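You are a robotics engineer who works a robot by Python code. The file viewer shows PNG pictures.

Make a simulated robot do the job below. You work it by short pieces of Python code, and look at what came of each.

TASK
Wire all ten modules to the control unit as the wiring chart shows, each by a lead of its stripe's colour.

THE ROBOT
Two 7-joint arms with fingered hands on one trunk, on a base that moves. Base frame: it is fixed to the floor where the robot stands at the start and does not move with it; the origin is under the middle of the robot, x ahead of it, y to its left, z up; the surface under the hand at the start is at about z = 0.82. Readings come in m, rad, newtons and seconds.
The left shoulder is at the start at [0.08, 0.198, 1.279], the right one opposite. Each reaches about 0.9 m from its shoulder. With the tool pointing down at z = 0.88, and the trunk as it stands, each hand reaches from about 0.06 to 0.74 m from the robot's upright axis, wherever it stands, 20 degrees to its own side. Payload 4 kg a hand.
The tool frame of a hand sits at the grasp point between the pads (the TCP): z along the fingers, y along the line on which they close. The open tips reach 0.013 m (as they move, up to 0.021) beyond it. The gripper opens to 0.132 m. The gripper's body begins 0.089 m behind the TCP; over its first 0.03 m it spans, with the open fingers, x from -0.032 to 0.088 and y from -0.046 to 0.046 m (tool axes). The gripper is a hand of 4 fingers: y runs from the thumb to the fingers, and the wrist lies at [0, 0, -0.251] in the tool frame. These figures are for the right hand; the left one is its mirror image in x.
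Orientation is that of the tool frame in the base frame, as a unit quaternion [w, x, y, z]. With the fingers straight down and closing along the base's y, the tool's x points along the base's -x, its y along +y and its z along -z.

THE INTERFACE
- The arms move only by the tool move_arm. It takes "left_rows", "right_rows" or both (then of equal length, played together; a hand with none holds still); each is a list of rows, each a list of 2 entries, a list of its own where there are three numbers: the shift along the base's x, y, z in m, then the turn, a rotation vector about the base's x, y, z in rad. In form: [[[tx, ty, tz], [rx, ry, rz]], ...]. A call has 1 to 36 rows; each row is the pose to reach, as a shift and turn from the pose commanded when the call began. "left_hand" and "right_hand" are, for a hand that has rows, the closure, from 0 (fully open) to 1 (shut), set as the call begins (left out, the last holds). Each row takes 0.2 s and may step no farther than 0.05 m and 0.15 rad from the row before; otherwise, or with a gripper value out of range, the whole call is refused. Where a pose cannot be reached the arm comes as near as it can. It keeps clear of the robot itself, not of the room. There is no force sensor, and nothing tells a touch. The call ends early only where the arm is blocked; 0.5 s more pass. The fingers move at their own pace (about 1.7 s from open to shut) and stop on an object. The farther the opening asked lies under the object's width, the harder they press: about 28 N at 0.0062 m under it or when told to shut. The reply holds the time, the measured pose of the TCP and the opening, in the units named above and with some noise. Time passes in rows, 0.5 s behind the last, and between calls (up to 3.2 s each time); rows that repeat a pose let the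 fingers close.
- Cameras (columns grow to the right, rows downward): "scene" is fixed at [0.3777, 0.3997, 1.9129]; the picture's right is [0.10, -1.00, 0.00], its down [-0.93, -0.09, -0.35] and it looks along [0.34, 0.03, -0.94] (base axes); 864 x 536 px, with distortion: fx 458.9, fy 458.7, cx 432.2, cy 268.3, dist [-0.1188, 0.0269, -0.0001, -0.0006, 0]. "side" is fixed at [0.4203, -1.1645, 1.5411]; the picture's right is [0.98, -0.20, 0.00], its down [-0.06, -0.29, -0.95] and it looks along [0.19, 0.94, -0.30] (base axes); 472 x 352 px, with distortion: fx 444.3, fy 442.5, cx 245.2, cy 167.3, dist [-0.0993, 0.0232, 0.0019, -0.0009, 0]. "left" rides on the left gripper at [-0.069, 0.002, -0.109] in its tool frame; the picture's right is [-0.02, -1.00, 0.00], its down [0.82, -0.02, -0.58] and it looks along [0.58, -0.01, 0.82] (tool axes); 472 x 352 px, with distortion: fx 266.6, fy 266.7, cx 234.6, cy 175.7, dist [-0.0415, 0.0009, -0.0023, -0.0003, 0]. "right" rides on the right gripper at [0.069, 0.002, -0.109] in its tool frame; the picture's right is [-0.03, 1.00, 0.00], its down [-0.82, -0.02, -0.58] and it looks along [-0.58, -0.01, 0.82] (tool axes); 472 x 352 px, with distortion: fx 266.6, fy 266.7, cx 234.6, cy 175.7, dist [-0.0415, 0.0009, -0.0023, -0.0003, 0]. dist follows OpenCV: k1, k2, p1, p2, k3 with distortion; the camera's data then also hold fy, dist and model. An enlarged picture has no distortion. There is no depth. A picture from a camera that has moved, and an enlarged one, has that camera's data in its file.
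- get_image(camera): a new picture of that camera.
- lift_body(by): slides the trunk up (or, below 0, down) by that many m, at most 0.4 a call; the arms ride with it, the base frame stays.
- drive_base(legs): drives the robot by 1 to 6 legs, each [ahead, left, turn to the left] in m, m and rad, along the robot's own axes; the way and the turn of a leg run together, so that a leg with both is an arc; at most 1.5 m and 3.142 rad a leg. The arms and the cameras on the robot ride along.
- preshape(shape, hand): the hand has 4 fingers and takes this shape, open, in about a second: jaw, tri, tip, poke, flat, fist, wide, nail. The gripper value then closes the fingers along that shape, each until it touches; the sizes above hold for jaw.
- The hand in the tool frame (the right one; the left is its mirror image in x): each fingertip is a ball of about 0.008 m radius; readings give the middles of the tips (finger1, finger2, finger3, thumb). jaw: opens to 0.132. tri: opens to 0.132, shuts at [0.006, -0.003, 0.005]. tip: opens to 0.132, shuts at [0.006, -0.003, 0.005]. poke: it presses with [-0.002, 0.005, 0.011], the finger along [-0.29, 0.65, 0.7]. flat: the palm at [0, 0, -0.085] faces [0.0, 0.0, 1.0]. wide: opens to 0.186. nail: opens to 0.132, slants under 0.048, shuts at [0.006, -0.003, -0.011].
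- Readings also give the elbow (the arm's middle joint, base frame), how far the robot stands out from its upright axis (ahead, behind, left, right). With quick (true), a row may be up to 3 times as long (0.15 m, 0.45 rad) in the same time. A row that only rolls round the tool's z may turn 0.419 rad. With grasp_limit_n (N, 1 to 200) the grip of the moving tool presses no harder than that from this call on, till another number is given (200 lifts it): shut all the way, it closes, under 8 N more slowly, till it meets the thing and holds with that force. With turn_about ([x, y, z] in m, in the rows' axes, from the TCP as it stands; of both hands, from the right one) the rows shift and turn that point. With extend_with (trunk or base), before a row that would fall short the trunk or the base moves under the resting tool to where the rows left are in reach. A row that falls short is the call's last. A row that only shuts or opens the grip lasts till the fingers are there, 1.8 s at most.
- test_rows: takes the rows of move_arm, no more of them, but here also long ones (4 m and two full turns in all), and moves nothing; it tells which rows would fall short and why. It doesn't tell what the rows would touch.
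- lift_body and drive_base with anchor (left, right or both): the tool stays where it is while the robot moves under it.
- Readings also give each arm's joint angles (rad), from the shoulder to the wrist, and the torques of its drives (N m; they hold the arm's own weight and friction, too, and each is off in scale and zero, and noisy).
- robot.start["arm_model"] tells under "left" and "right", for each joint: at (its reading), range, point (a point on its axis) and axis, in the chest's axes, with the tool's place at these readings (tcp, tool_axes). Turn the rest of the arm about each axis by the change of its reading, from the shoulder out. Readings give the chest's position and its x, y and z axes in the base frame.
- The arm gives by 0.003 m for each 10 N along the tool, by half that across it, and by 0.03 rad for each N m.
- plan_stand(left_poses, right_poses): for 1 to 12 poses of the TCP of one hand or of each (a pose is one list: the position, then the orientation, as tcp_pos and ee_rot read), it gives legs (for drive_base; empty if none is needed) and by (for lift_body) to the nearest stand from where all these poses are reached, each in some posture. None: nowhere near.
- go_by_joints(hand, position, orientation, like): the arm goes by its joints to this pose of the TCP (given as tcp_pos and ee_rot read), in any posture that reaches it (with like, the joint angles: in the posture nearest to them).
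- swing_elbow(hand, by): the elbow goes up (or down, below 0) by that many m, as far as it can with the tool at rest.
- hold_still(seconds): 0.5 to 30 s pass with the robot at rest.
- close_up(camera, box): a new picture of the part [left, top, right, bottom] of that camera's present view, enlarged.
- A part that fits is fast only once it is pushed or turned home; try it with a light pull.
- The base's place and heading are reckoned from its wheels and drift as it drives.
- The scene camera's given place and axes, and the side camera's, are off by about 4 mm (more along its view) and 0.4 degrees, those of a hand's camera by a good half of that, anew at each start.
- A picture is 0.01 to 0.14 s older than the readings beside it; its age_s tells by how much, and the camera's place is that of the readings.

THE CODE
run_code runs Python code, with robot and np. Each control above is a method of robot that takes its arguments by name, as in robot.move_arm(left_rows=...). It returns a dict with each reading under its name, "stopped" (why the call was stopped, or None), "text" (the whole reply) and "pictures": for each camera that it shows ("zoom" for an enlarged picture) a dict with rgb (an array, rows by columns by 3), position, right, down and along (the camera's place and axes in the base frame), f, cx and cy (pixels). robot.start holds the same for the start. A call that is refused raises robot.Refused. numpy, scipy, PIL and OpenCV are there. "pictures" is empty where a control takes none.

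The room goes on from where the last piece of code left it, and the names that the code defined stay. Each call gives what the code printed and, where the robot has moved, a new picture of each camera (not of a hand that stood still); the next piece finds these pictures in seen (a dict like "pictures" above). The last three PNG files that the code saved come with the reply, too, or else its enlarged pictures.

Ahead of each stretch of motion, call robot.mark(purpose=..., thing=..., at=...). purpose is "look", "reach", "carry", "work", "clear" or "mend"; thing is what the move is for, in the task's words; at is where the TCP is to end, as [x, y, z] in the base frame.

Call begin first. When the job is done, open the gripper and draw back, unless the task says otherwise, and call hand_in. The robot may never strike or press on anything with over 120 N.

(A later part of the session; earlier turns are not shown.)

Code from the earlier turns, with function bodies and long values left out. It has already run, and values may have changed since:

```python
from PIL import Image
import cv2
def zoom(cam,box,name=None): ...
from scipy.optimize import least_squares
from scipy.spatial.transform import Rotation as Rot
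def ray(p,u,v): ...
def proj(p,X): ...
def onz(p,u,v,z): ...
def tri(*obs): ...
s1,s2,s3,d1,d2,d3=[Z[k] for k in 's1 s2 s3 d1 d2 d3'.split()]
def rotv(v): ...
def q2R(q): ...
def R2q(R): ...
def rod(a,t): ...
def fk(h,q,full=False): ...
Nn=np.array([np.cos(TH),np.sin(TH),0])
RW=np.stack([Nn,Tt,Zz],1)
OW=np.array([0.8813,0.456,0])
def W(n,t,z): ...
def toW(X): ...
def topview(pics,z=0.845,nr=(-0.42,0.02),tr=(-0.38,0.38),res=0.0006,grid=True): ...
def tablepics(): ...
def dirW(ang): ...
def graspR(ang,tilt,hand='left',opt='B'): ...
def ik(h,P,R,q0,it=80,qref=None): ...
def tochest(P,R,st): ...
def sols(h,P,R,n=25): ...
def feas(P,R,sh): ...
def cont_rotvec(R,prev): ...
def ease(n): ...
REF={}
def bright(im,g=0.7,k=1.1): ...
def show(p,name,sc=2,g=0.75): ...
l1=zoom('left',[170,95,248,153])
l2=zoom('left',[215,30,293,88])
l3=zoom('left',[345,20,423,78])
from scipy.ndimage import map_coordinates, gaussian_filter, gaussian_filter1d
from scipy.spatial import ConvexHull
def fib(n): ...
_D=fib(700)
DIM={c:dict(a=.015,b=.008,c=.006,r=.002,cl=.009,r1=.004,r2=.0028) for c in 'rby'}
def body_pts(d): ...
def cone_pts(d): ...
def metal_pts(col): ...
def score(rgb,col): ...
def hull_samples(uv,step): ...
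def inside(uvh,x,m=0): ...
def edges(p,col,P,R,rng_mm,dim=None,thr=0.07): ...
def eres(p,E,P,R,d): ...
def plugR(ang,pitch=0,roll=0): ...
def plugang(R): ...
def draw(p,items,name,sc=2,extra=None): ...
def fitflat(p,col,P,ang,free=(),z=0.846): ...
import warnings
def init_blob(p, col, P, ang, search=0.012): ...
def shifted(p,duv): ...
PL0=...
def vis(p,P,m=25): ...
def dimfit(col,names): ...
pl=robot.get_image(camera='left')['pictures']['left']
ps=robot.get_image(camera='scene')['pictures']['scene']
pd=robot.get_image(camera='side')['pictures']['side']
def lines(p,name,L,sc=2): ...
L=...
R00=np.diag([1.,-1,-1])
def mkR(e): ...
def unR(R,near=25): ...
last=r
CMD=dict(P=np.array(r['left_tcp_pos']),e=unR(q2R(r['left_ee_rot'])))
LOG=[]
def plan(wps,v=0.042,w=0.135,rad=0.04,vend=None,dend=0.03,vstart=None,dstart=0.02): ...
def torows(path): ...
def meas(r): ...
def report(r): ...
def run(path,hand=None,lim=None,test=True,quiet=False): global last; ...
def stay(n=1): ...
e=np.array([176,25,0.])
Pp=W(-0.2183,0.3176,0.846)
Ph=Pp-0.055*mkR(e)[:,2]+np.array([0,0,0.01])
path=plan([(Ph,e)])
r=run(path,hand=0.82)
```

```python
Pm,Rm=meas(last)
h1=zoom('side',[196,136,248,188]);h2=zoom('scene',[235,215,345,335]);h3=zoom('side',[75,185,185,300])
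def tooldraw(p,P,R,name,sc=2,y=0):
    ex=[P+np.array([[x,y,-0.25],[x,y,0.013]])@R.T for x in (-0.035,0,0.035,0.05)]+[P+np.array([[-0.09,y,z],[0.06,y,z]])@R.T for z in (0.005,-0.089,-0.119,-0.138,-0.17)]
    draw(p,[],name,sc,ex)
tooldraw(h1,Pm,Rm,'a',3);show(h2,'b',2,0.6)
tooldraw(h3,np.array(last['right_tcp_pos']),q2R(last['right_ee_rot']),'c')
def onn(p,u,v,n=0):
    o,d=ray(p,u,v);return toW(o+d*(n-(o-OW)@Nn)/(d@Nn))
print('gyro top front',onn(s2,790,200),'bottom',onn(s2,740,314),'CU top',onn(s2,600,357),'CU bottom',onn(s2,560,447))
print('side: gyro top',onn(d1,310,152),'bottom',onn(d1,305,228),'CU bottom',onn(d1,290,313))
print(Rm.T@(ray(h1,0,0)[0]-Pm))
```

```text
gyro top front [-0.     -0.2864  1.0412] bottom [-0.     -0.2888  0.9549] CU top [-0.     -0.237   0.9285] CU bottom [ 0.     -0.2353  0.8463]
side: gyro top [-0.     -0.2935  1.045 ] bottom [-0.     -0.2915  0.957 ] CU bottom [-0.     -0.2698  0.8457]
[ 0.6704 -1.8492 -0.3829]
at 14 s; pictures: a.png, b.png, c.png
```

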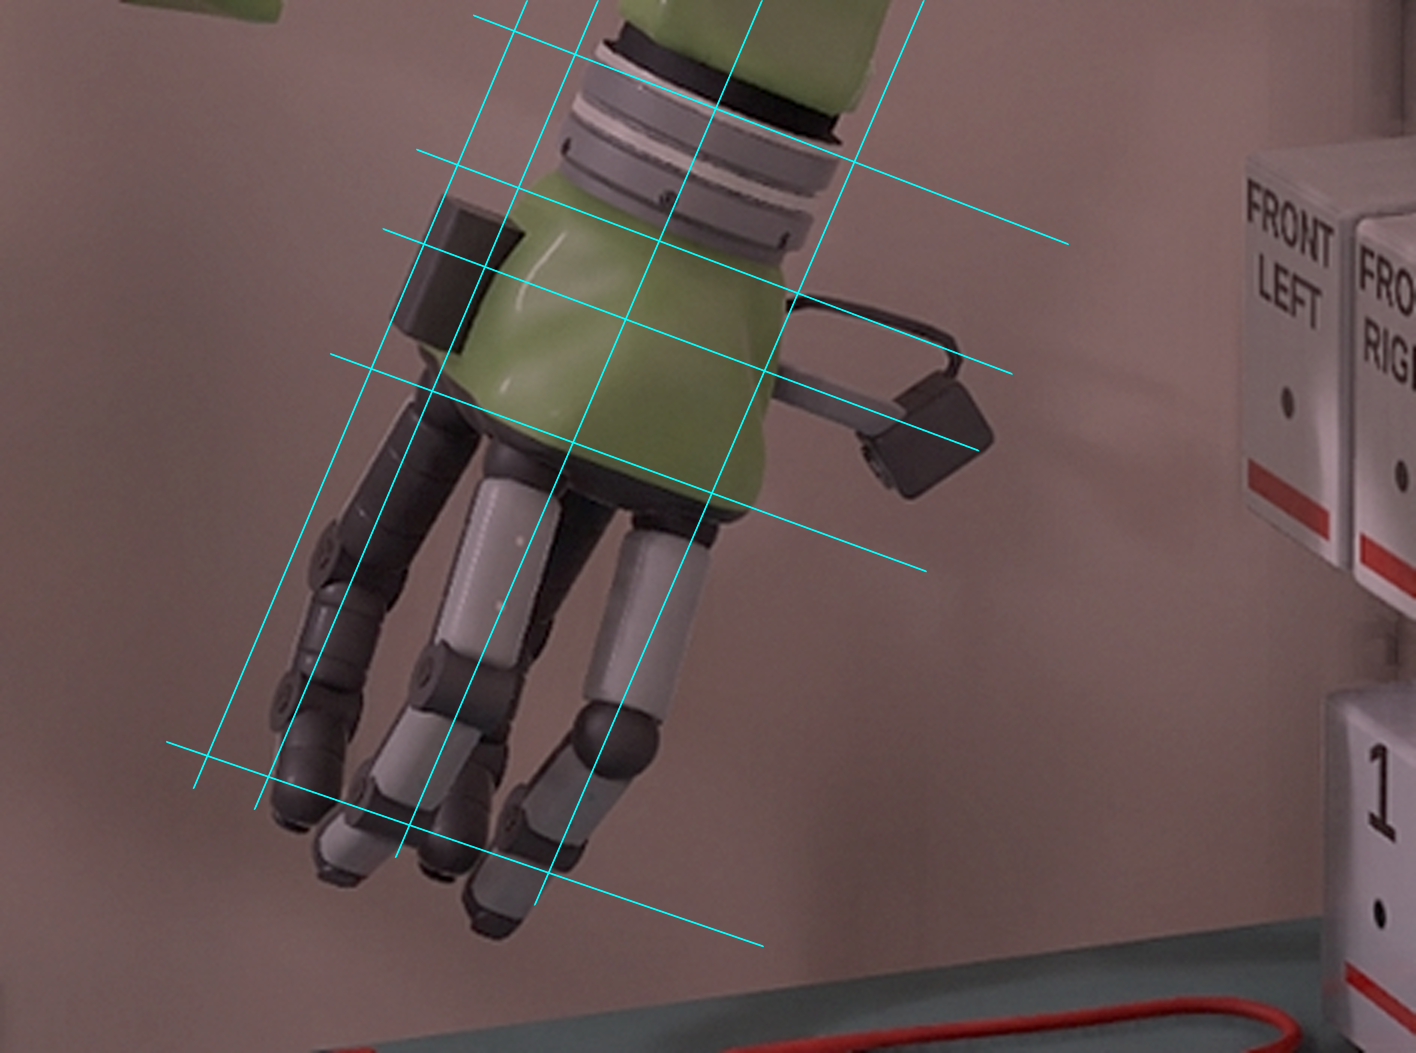

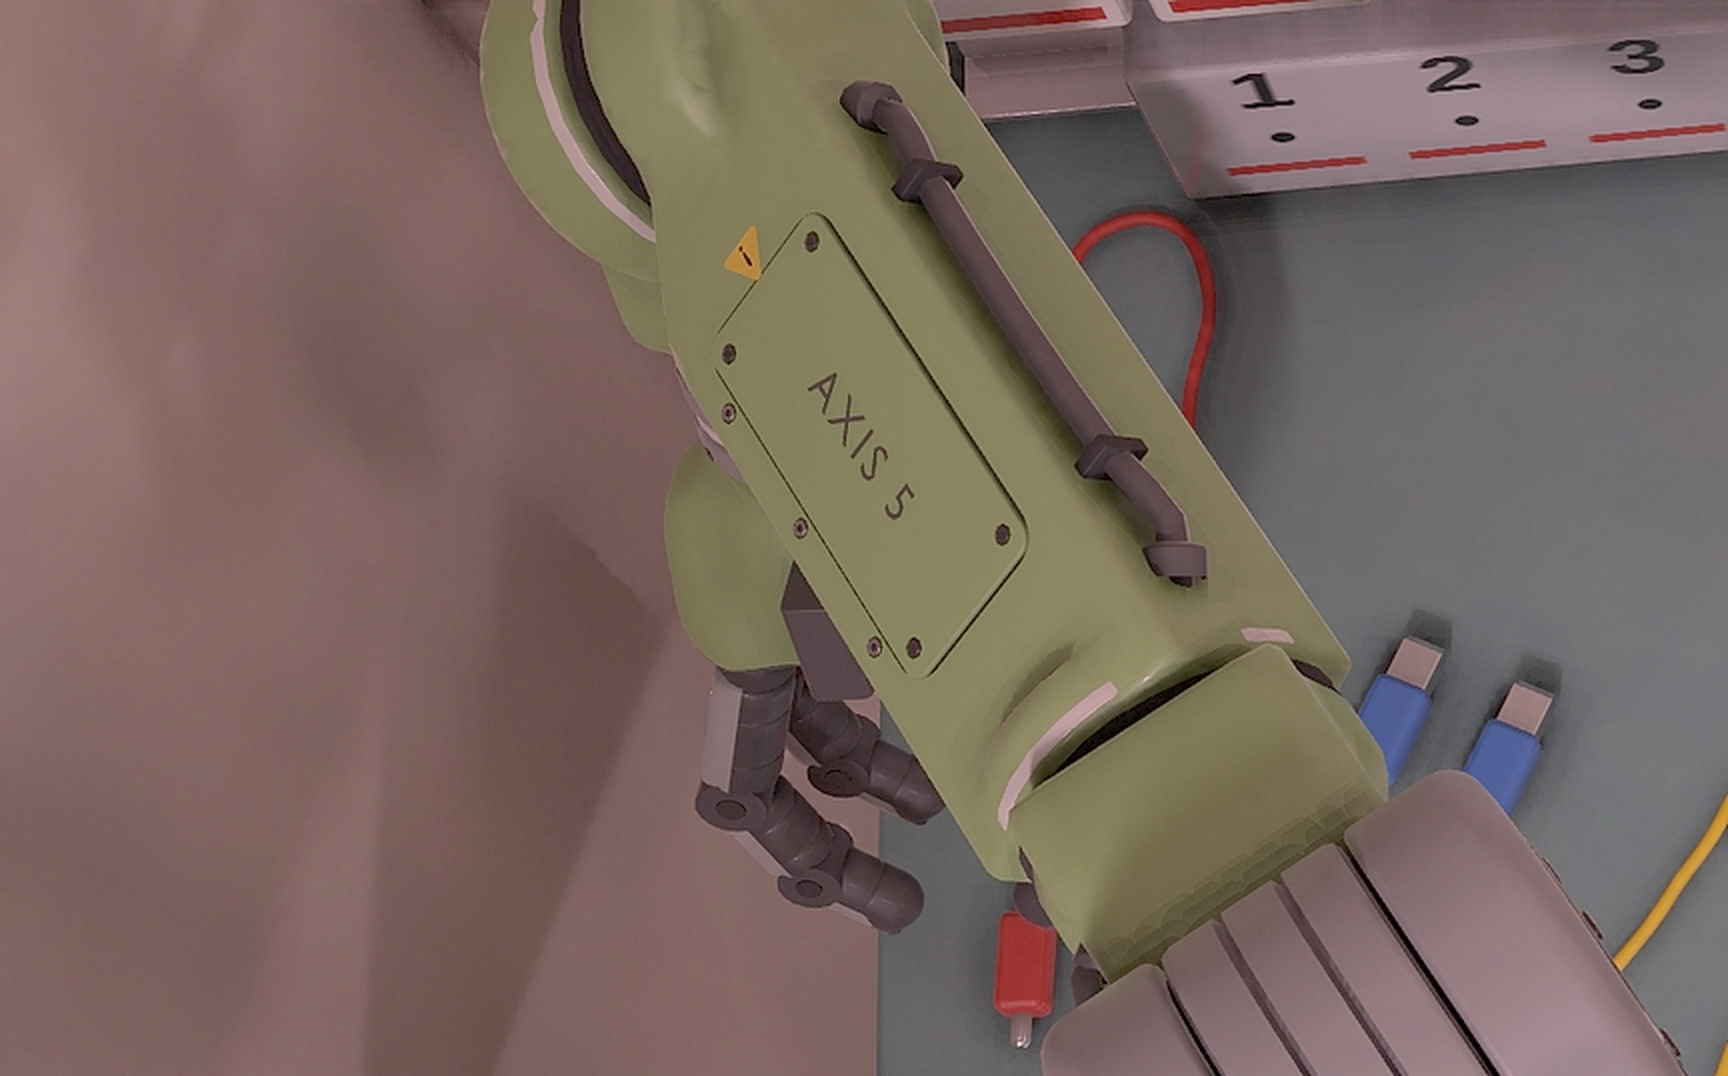

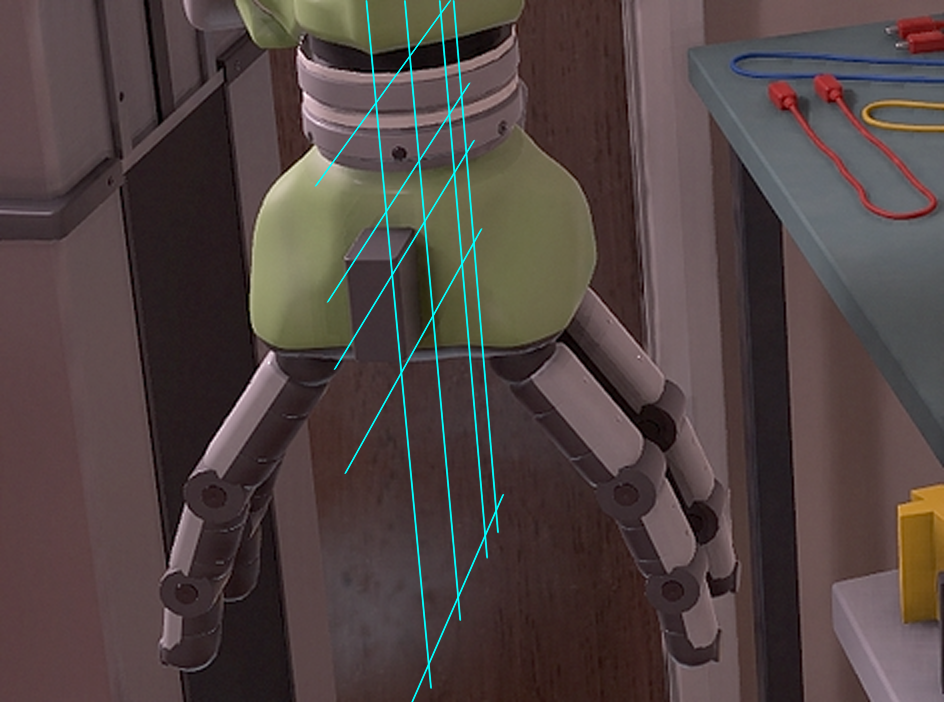

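```python
HE=np.zeros(6)   # hand camera correction: shift (m) and turn (rad) in its own axes
def camR(p): return Rot.from_matrix(np.stack([p['right'],p['down'],p['along']],1)).as_matrix()
def corr(p,h):
    q=dict(p);R=camR(p);R2=R@rotv(h[3:]);q['position']=p['position']+R@h[:3];q['right'],q['down'],q['along']=R2.T;return q
def base_pic(cam): return robot.get_image(camera=cam)['pictures'][cam]
def zoomat(cam,X,mm=60,base=None,h=None):
    p=base or base_pic(cam);q=p if h is None else corr(p,h);u=proj(q,X)[0];H,Wd=p['rgb'].shape[:2]
    hh=max(H/12,0.5e-3*mm*p['f']/((X-p['position'])@p['along']));hh=min(hh,H/2);hw=hh*Wd/H
    cx=np.clip(u[0],hw,Wd-hw);cy=np.clip(u[1],hh,H-hh)
    return zoom(cam,[int(cx-hw),int(cy-hh),int(cx+hw),int(cy+hh)])
def fit3(p,col,P,ang,z,rgs=(3,2,1.2,0.8,0.6),blob=True):
    P=np.r_[P[:2],z]
    if blob:
        d=init_blob(p,col,P,ang);P=onz(p,*(proj(p,P)[0]+d),z)
    x=np.r_[P[:2]*1e3,ang]
    for rg in rgs:
        E=edges(p,col,np.r_[x[:2]*1e-3,z],plugR(x[2]),rg)
        s=least_squares(lambda x:eres(p,E,np.r_[x[:2]*1e-3,z],plugR(x[2]),DIM[col]),x,loss='soft_l1',f_scale=0.6);x=s.x
    return np.r_[x[:2]*1e-3,z],x[2],np.median(abs(s.fun)),len(s.fun)
VIEWS=[(l1,'R1a'),(l1,'R1b'),(l2,'B1a'),(l2,'B1b')]
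b=base_pic('left')
for nm in ('R1a','R1b','B1a','B1b'):
    VIEWS.append((zoomat('left',W(*PL0[nm][:2],0.846),50,b),nm))
ims=[];FIT=[]
for p,nm in VIEWS:
    col=nm[0].lower();P,a,m_,n_=fit3(p,col,W(*PL0[nm][:2],0.846),PL0[nm][2],0.846);FIT.append((p,nm,P,a));print(nm,toW(P),round(a,2),round(m_,2),n_)
    ims.append(draw(p,[(col,P,plugR(a))],None,1))
def sheet(ims,name,nc=2):
    H=max(i.shape[0] for i in ims);Wd=max(i.shape[1] for i in ims);nr=-(-len(ims)//nc);o=np.zeros((H*nr,Wd*nc,3),np.uint8)
    for k,i in enumerate(ims): o[k//nc*H:k//nc*H+i.shape[0],k%nc*Wd:k%nc*Wd+i.shape[1]]=i
    Image.fromarray(o).save(name+'.png')
sheet(ims[4:],'a')
for k in range(4):
    A,B=FIT[k],FIT[k+4];X,e_=tri((A[0],*proj(A[0],A[2])[0]),(B[0],*proj(B[0],B[2])[0]));print(A[1],toW(X),e_)
pf=zoom('left',[135,80,335,230]);Pm,Rm=meas(last)
tips=np.array([[-.018,.02,.005],[.018,.02,.005],[.018,-.02,.005],[-.018,-.02,.005]])
def ball(p,c,r=0.008):
    X=c+r*_D;u=proj(p,X);return X[ConvexHull(u).vertices]
draw(pf,[],'b',2,[ball(pf,Pm+Rm@t) for t in tips])
```

```text
R1a [-0.2183  0.3176  0.846 ] 175.56 0.21 147
R1b [-0.2208  0.2839  0.846 ] 175.62 0.26 146
B1a [-0.1624  0.2181  0.846 ] -29.06 0.3 134
B1b [-0.1786  0.1888  0.846 ] -28.47 0.35 132
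R1a [-0.2184  0.3183  0.846 ] 175.53 1.2 128
R1b [-0.2054  0.2862  0.846 ] 194.29 2.54 59
B1a [-0.1631  0.2195  0.846 ] -28.29 0.47 137
B1b [-0.1794  0.1899  0.846 ] -29.4 0.55 117
R1a [-0.2185  0.3181  0.8456] [0.0003, 0.0003]
R1b [-0.2247  0.2853  0.8282] [0.0038, 0.0038]
B1a [-0.1632  0.2185  0.8448] [0.0006, 0.0006]
B1b [-0.1793  0.1891  0.8453] [0.0006, 0.0006]
at 14 s; pictures: a.png, b.png
```

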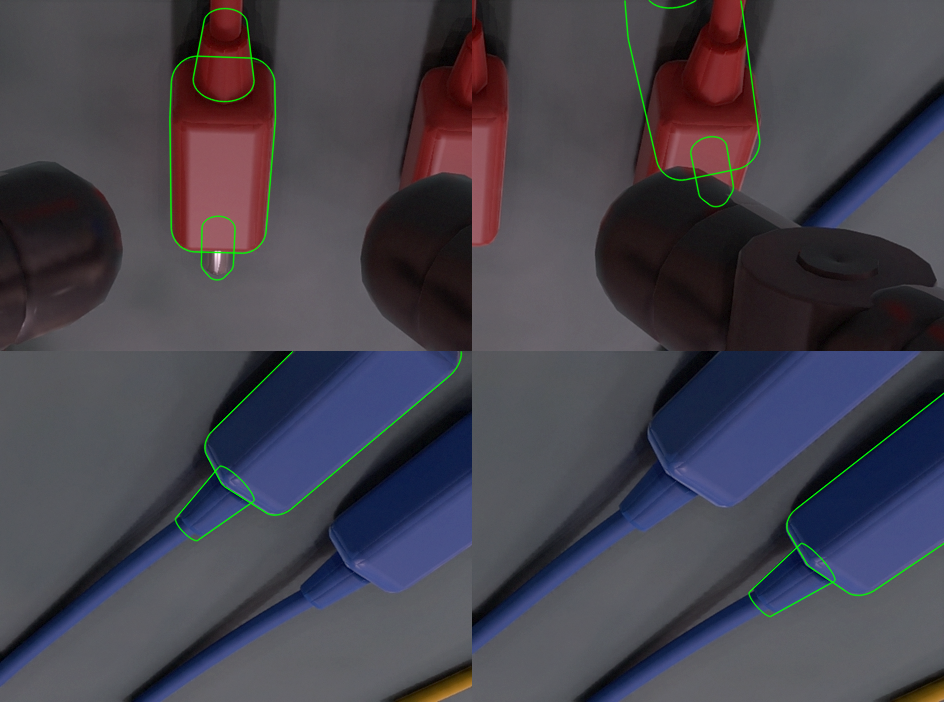

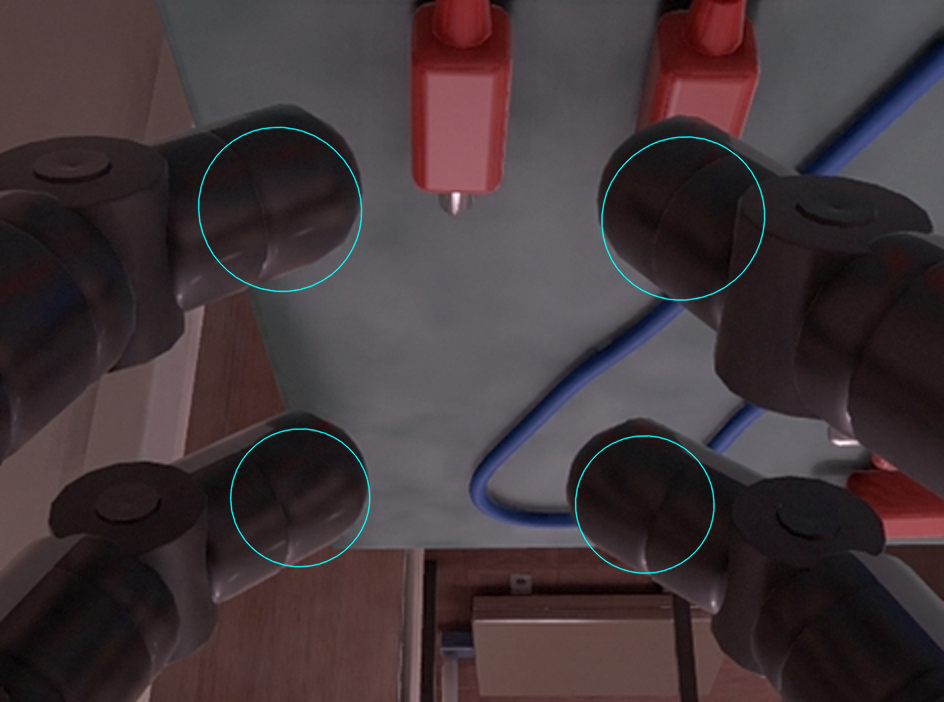

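```python
def sync():
    P,R=meas(last);CMD['P']=P.copy();CMD['e']=unR(R,CMD['e'][0])
PIN=np.array([0.018,0,0.005])
ZT=0.839
def grasp_pose(P,ang,back=0.007,tilt=2,h=0.0098,side=0):
    e=np.array([ang,tilt,0.]);pin=np.r_[P[:2],ZT+h]-back*dirW(ang)+side*dirW(ang+90)
    return pin-mkR(e)@PIN,e
sync()
Pp=W(-0.2184,0.3182,0.8455);Pg,eg=grasp_pose(Pp,175.6)
robot.mark(purpose='reach',thing='left red lead, first plug',at=Pg.tolist())
r=run(plan([(Pg+[0,0,0.022],eg)],v=0.015,w=0.09),hand=0.84)
print(r['left_fingertips'])
b=base_pic('left');pa=zoomat('left',Pp,55,b);pb=zoomat('left',W(-0.2208,0.2839,0.8455),55,b)
Pm,Rm=meas(last);hw=r['left_width']/2+0.008
def tipsW(Pm,Rm,hw): return [Pm+Rm@np.array([x,s*hw,.005]) for x in (-.018,.018) for s in (1,-1)]
pf=zoom('left',[135,80,335,260]);draw(pf,[('r',Pp,plugR(175.6))],'a',2,[ball(pf,t) for t in tipsW(Pm,Rm,hw)])
show(pa,'b')
ps=zoomat('side',Pp+[0,0,0.02]);draw(ps,[('r',Pp,plugR(175.6))],'c',3,[ball(ps,t) for t in tipsW(Pm,Rm,hw)])
```

```text
t 16.1 stop None W [-0.1916  0.3178  0.8744] e [175.71   1.84   0.  ] err mm [ 1.72  1.58 -0.77] w 0.0212 q [1.087, -0.094, 0.96, 0.703, 0.611, -1.941, 1.491] cz 1.4137
[[-0.0176, 0.0182, 0.0045], [0.0181, 0.0179, 0.0053], [0.0184, -0.0185, 0.0048], [-0.0184, -0.0191, 0.005]]
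at 16 s; pictures: scene, left, side, a.png, b.png, c.png
```

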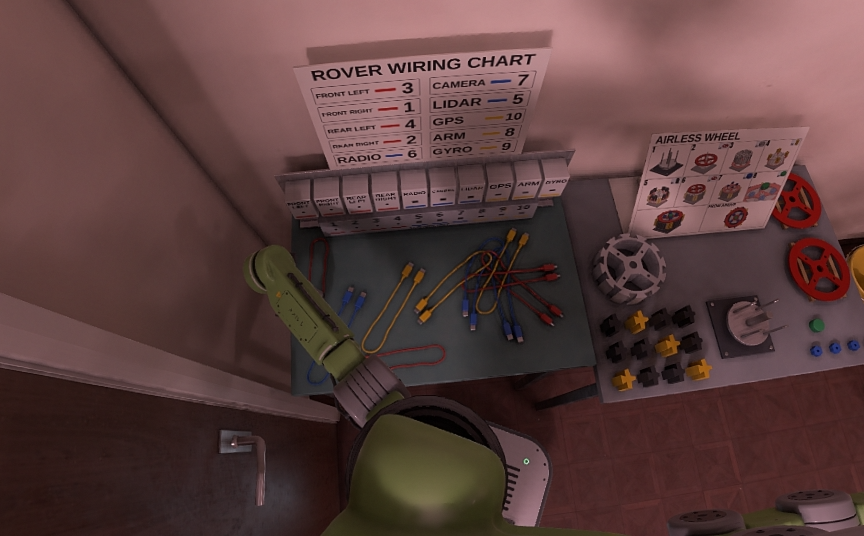

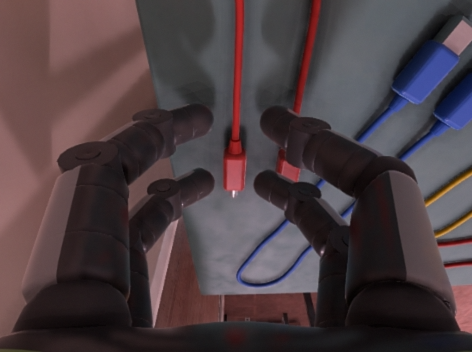

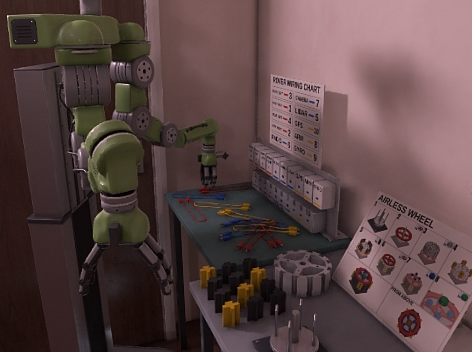

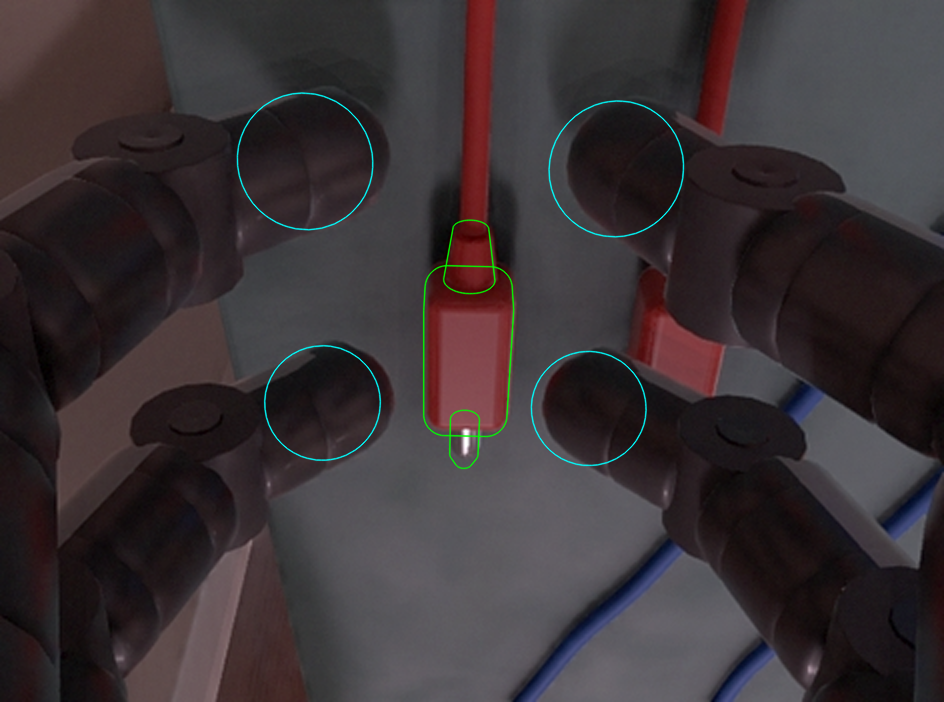

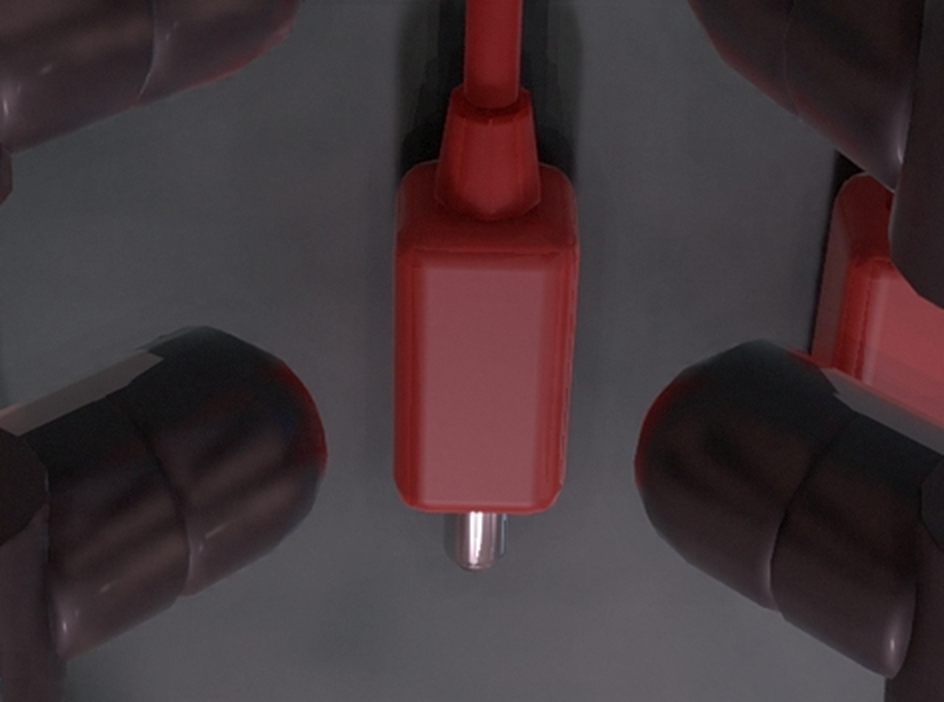

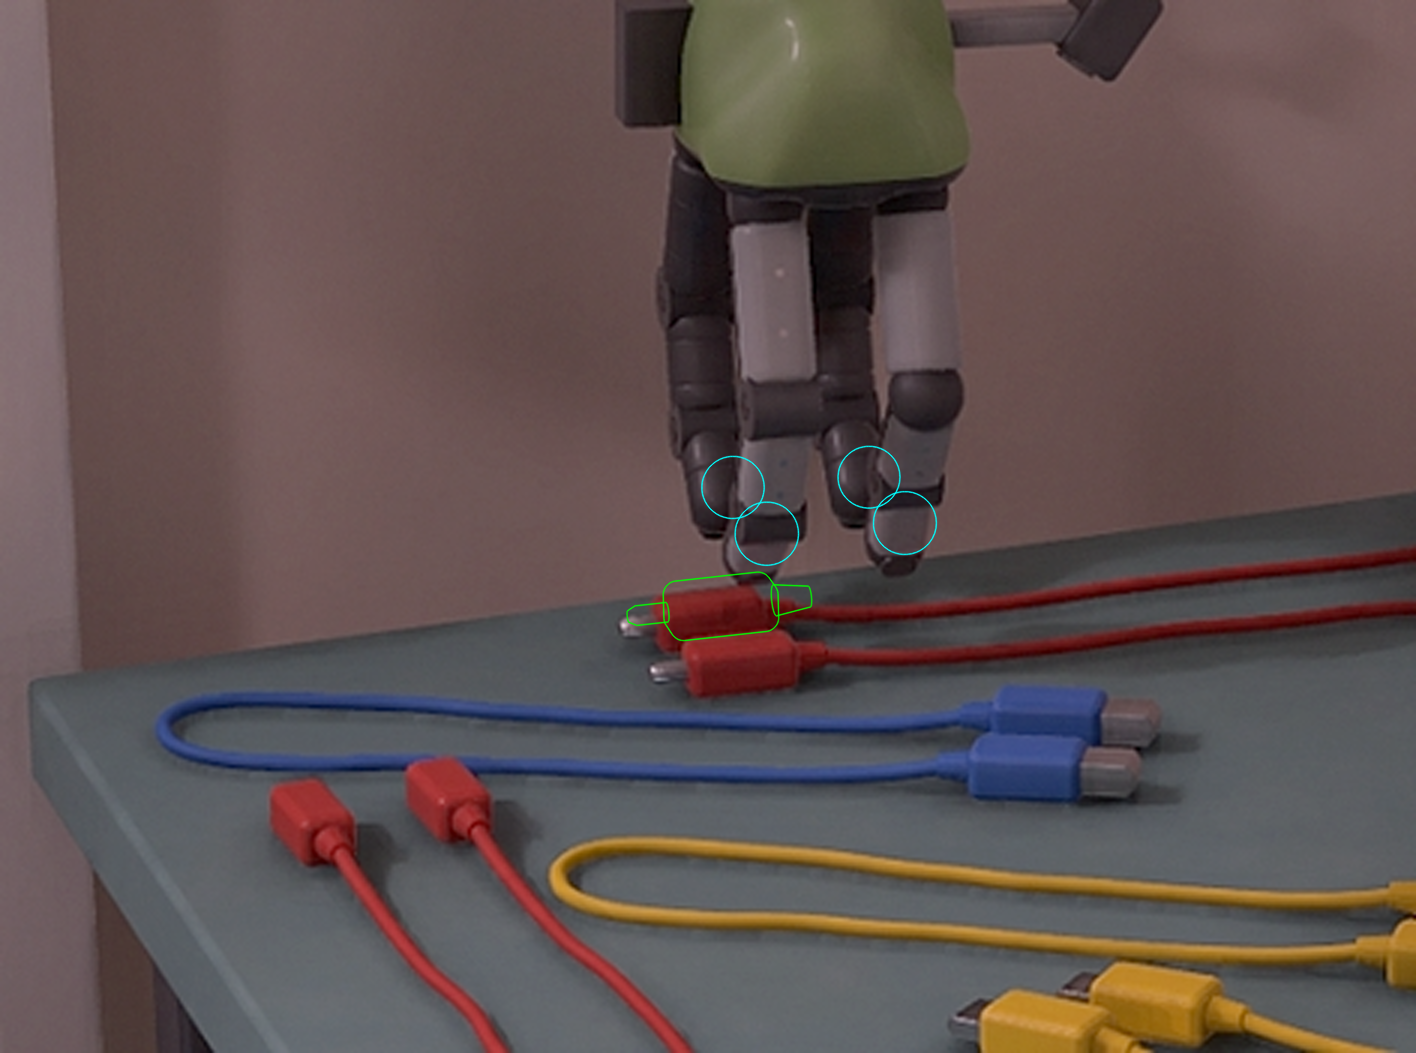

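```python
def rel(p,P,R): return R.T@(p['position']-P)*1e3, Rot.from_matrix(R.T@camR(p)).as_rotvec(degrees=True)
print(rel(pf,Pm,Rm),rel(pa,Pm,Rm));print(rel(last['pictures']['left'],Pm,Rm))
print(rel(robot.start['pictures']['left'],np.array(robot.start['left_tcp_pos']),q2R(robot.start['left_ee_rot'])))
b2=base_pic('left');print(rel(b2,Pm,Rm),rel(seen['left'],Pm,Rm))
print(robot.get_image(camera='left')['text'])
print({k:v for k,v in pf.items() if k!='rgb'})
pf2=zoom('left',[135,80,335,260]);draw(pf2,[('r',Pp,plugR(175.6))],'a',2,[ball(pf2,t) for t in tipsW(Pm,Rm,hw)])
```

```text
(array([ -68.8531,    0.0845, -110.164 ]), array([-27.2955,  27.9994, -88.3221])) (array([ -68.8531,    0.0845, -110.164 ]), array([-27.2955,  27.9994, -88.3221]))
Traceback (most recent call last):
  File "code21", line 3, in <module>
    print(rel(pf,Pm,Rm),rel(pa,Pm,Rm));print(rel(last['pictures']['left'],Pm,Rm))
                                                 ~~~~~~~~~~~~~~~~^^^^^^^^
KeyError: 'left'
at 16 s; pictures: none, as the robot has not moved
```

```python
print(rel(robot.start['pictures']['left'],np.array(robot.start['left_tcp_pos']),q2R(robot.start['left_ee_rot'])))
b2=base_pic('left');print(rel(b2,Pm,Rm),rel(seen['left'],Pm,Rm))
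print(robot.get_image(camera='left')['text'])
print({k:v for k,v in pf.items() if k!='rgb'})
pf2=zoom('left',[135,80,335,260]);draw(pf2,[('r',Pp,plugR(175.6))],'a',2,[ball(pf2,t) for t in tipsW(Pm,Rm,hw)])
print(robot.test_rows(left_rows=[[[0,0,0],[0,0,0]]])['text'])
```

```text
(array([ -71.1849,    1.4151, -107.64  ]), array([-27.2147,  28.0204, -88.2543]))
(array([ -68.8531,    0.0845, -110.164 ]), array([-27.2955,  27.9994, -88.3221])) (array([ -68.8531,    0.0845, -110.164 ]), array([-27.2955,  27.9994, -88.3221]))
taken
{'position': array([0.703 , 0.7391, 0.9823]), 'right': array([ 0.1473, -0.989 , -0.0009]), 'down': array([-0.7896, -0.1181,  0.6021]), 'along': array([-0.5956, -0.088 , -0.7984]), 'f': 514.3, 'cx': 235.1, 'cy': 185.9, 'age_s': 0.039}
every row is in reach
left fingertips at the last pose, as now bent (base frame): [[0.646, 0.75, 0.87], [0.61, 0.745, 0.871], [0.615, 0.71, 0.871], [0.65, 0.713, 0.87]]
at 16 s; pictures: scene, side, a.png
```

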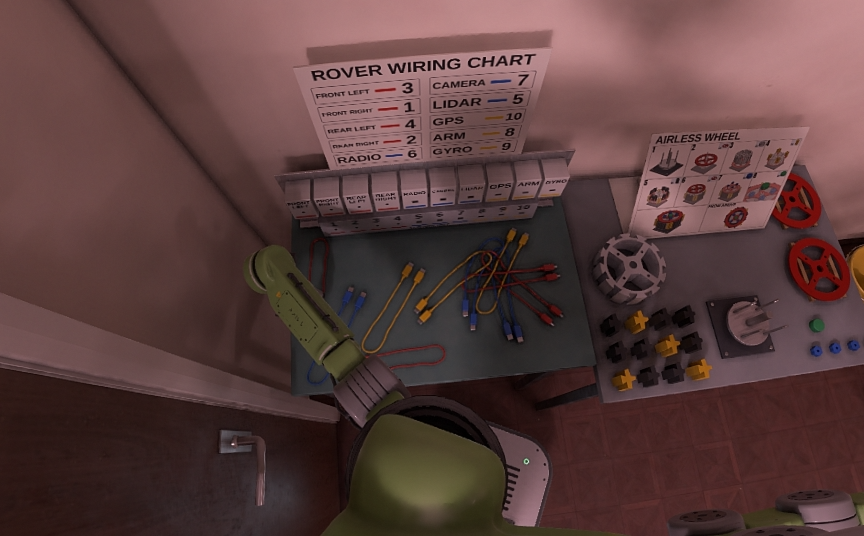

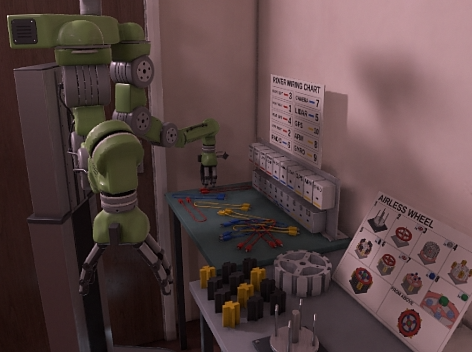

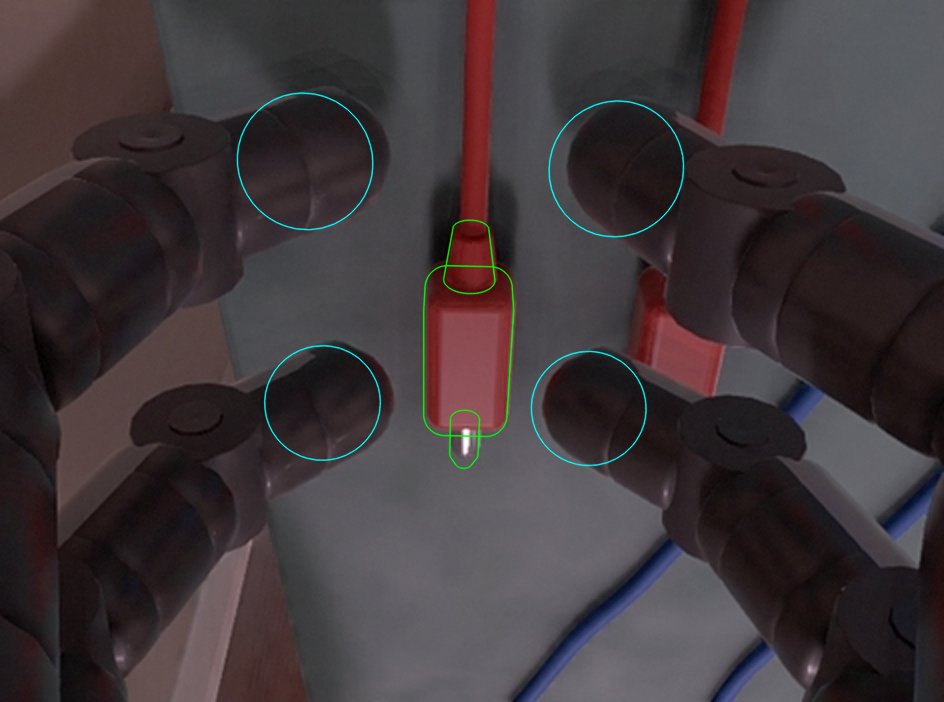

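```python
MR=rotv(np.radians([-27.255,28.01,-88.29]));MT=np.array([-0.069,0.002,-0.109])
def camtool(p):
    R=camR(p)@MR.T;return p['position']-R@MT,R
Pm,Rm=camtool(b2);print(toW(Pm),unR(Rm),toW(CMD['P']),CMD['e'],Pm+0.005*Rm[:,2])
ims=[];FT=[]
for t in tipsW(Pm,Rm,hw):
    p=zoomat('left',t,24,b2);FT.append(p);q=dict(p);q['rgb']=bright(p['rgb'],0.6);ims.append(draw(q,[],None,1,[ball(p,t)]))
sheet(ims,'a')
for c_ in 'rby': DIM[c_].update(cl=0.0075,r=0.0027)
VIEWS=[(l1,'R1a'),(l1,'R1b'),(l2,'B1a'),(l2,'B1b'),VIEWS[4],VIEWS[6],VIEWS[7],(pa,'R1a')]+[(zoomat('left',W(*x,0.845),50,b2),nm) for nm,x in (('B1a',(-.1632,.2185)),('B1b',(-.1793,.1891)))]
names=['R1a','R1b','B1a','B1b'];keys=('a','b','c','r','r1','r2')
x=np.r_[np.zeros(6),845.5,[-218.4,318.1,175.6,-220.8,284,175.6,-163.2,218.5,-28.7,-179.3,189.1,-28.5],[DIM[c_][k]*1e3 for c_ in 'rb' for k in keys]]
def unp(x,nm):
    k=names.index(nm);c_=nm[0].lower();d={**DIM[c_],**{kk:v*1e-3 for kk,v in zip(keys,x[19+6*'rb'.index(c_):])}}
    return c_,W(x[7+3*k]*1e-3,x[8+3*k]*1e-3,x[6]*1e-3+(d['c']-0.0065)),plugR(x[9+3*k]),d
for rg in (2,1.5,1,0.7,0.5):
    Es=[edges(corr(p,x[:6]*1e-3),*unp(x,nm)[:3],rg,unp(x,nm)[3]) for p,nm in VIEWS]
    f=lambda x:np.r_[np.concatenate([eres(corr(p,x[:6]*1e-3),E,*unp(x,nm)[1:]) for (p,nm),E in zip(VIEWS,Es)]),x[:3]/2.0*4,x[3:6]/4*4]
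    s=least_squares(f,x,loss='soft_l1',f_scale=0.7);x=s.x
print(x[:7].round(2),x[7:19].round(2),x[19:].round(2),np.median(abs(s.fun)))
print([round(float(np.median(abs(eres(corr(p,x[:6]*1e-3),E,*unp(x,nm)[1:])))),2) for (p,nm),E in zip(VIEWS,Es)])
for nm in ('R1a','B1a'): DIM[nm[0].lower()]=unp(x,nm)[3]
sheet([draw(corr(p,x[:6]*1e-3),[unp(x,nm)[:3]],None,1) for p,nm in [VIEWS[i] for i in (4,7,8,9)]],'b')
```

```text
[-0.1919  0.316   0.8756] [175.7315   1.8538  -0.0391] [-0.1933  0.3163  0.8752] [175.6   2.    0. ] [0.6311 0.7283 0.8706]
[  1.2    1.98  -2.89   0.57  -4.16  10.97 848.78] [-217.66  317.22  174.88 -220.86  283.54  175.05 -163.14  217.11  -29.64 -179.8   187.7   -29.46] [13.86  6.87  6.2   2.87  4.28  3.06 13.81  7.73  6.61  3.11  4.07  2.93] 0.34260290102184854
[0.33, 0.27, 0.44, 0.52, 0.28, 0.32, 0.64, 0.31, 0.27, 0.2]
at 16 s; pictures: a.png, b.png
```

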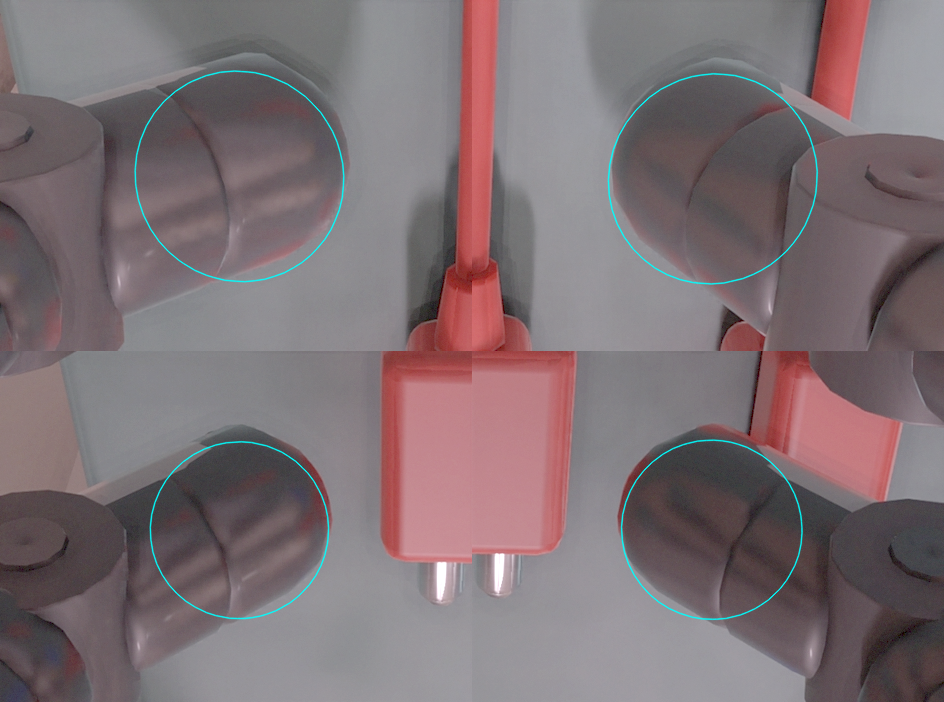

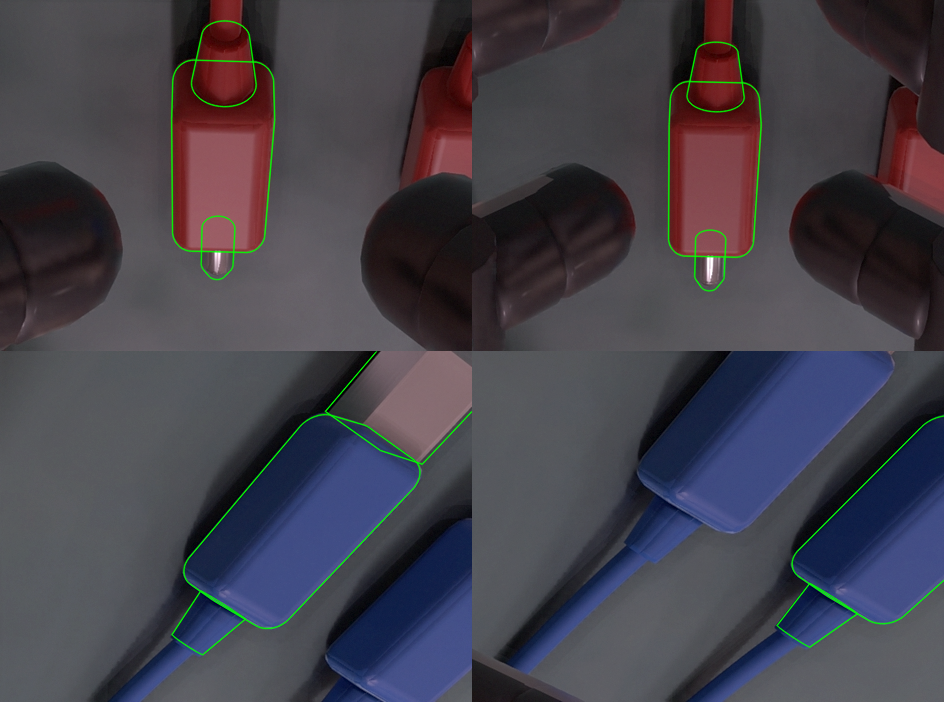

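```python
hx=x[:6]*1e-3;c_,Pq,Rq,_=unp(x,'R1a');pc=corr(b2,hx)
# plug in the camera's axes, then by the nominal mount
Pc=camR(pc).T@(Pq-pc['position']);Pp=b2['position']+camR(b2)@Pc;print(toW(Pp),plugang(camR(b2)@camR(pc).T@Rq))
print(fit3(pa,'r',Pp,175.6,Pp[2],blob=False))
def sync(p=None):
    p=p or base_pic('left');P,R=camtool(p);d=toW(P)-toW(CMD['P']);de=unR(R,CMD['e'][0])-CMD['e'];CMD['P']=P.copy();CMD['e']=unR(R,CMD['e'][0]);return d*1e3,de
def track():
    p=base_pic('left');P,R=camtool(p);print('cam-tool',toW(P),unR(R,CMD['e'][0]).round(2),'minus cmd',((toW(P)-toW(CMD['P']))*1e3).round(2),(unR(R,CMD['e'][0])-CMD['e']).round(2));return p
print(sync(b2))
ZT=0.841
Pg,eg=grasp_pose(Pp,175.6)
r=run(plan([(Pg+[0,0,0.002],eg)],v=0.008,vend=0.004));b=track()
Pm,Rm=camtool(b)
ps=zoomat('side',Pp+[0,0,0.01]);q=dict(ps);q['rgb']=bright(ps['rgb'],0.8);draw(q,[('r',Pp,plugR(175.6))],'c',3,[ball(ps,t) for t in tipsW(Pm,Rm,hw)])
pf=zoom('left',[160,80,320,240]);draw(pf,[('r',Pp,plugR(175.6))],'a',2,[ball(pf,t) for t in tipsW(Pm,Rm,hw)])
```

```text
[-0.2179  0.3178  0.845 ] [175.5299   0.0384  -0.1868]
(array([0.6055, 0.7249, 0.845 ]), np.float64(175.52822641952974), np.float64(0.227134624228292), 128)
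(array([ 1.4376, -0.2716,  0.4191]), array([ 0.1315, -0.1462, -0.0391]))
t 17.7 stop None W [-0.1935  0.3181  0.857 ] e [175.82   1.83  -0.11] err mm [-0.68  2.27 -0.17] w 0.0212 q [1.089, -0.068, 0.906, 0.686, 0.579, -1.88, 1.461] cz 1.4137
cam-tool [-0.1941  0.3184  0.8577] [175.71   1.98  -0.02] minus cmd [-1.28  2.58  0.48] [ 0.11 -0.02 -0.02]
at 18 s; pictures: scene, left, side, c.png, a.png
```

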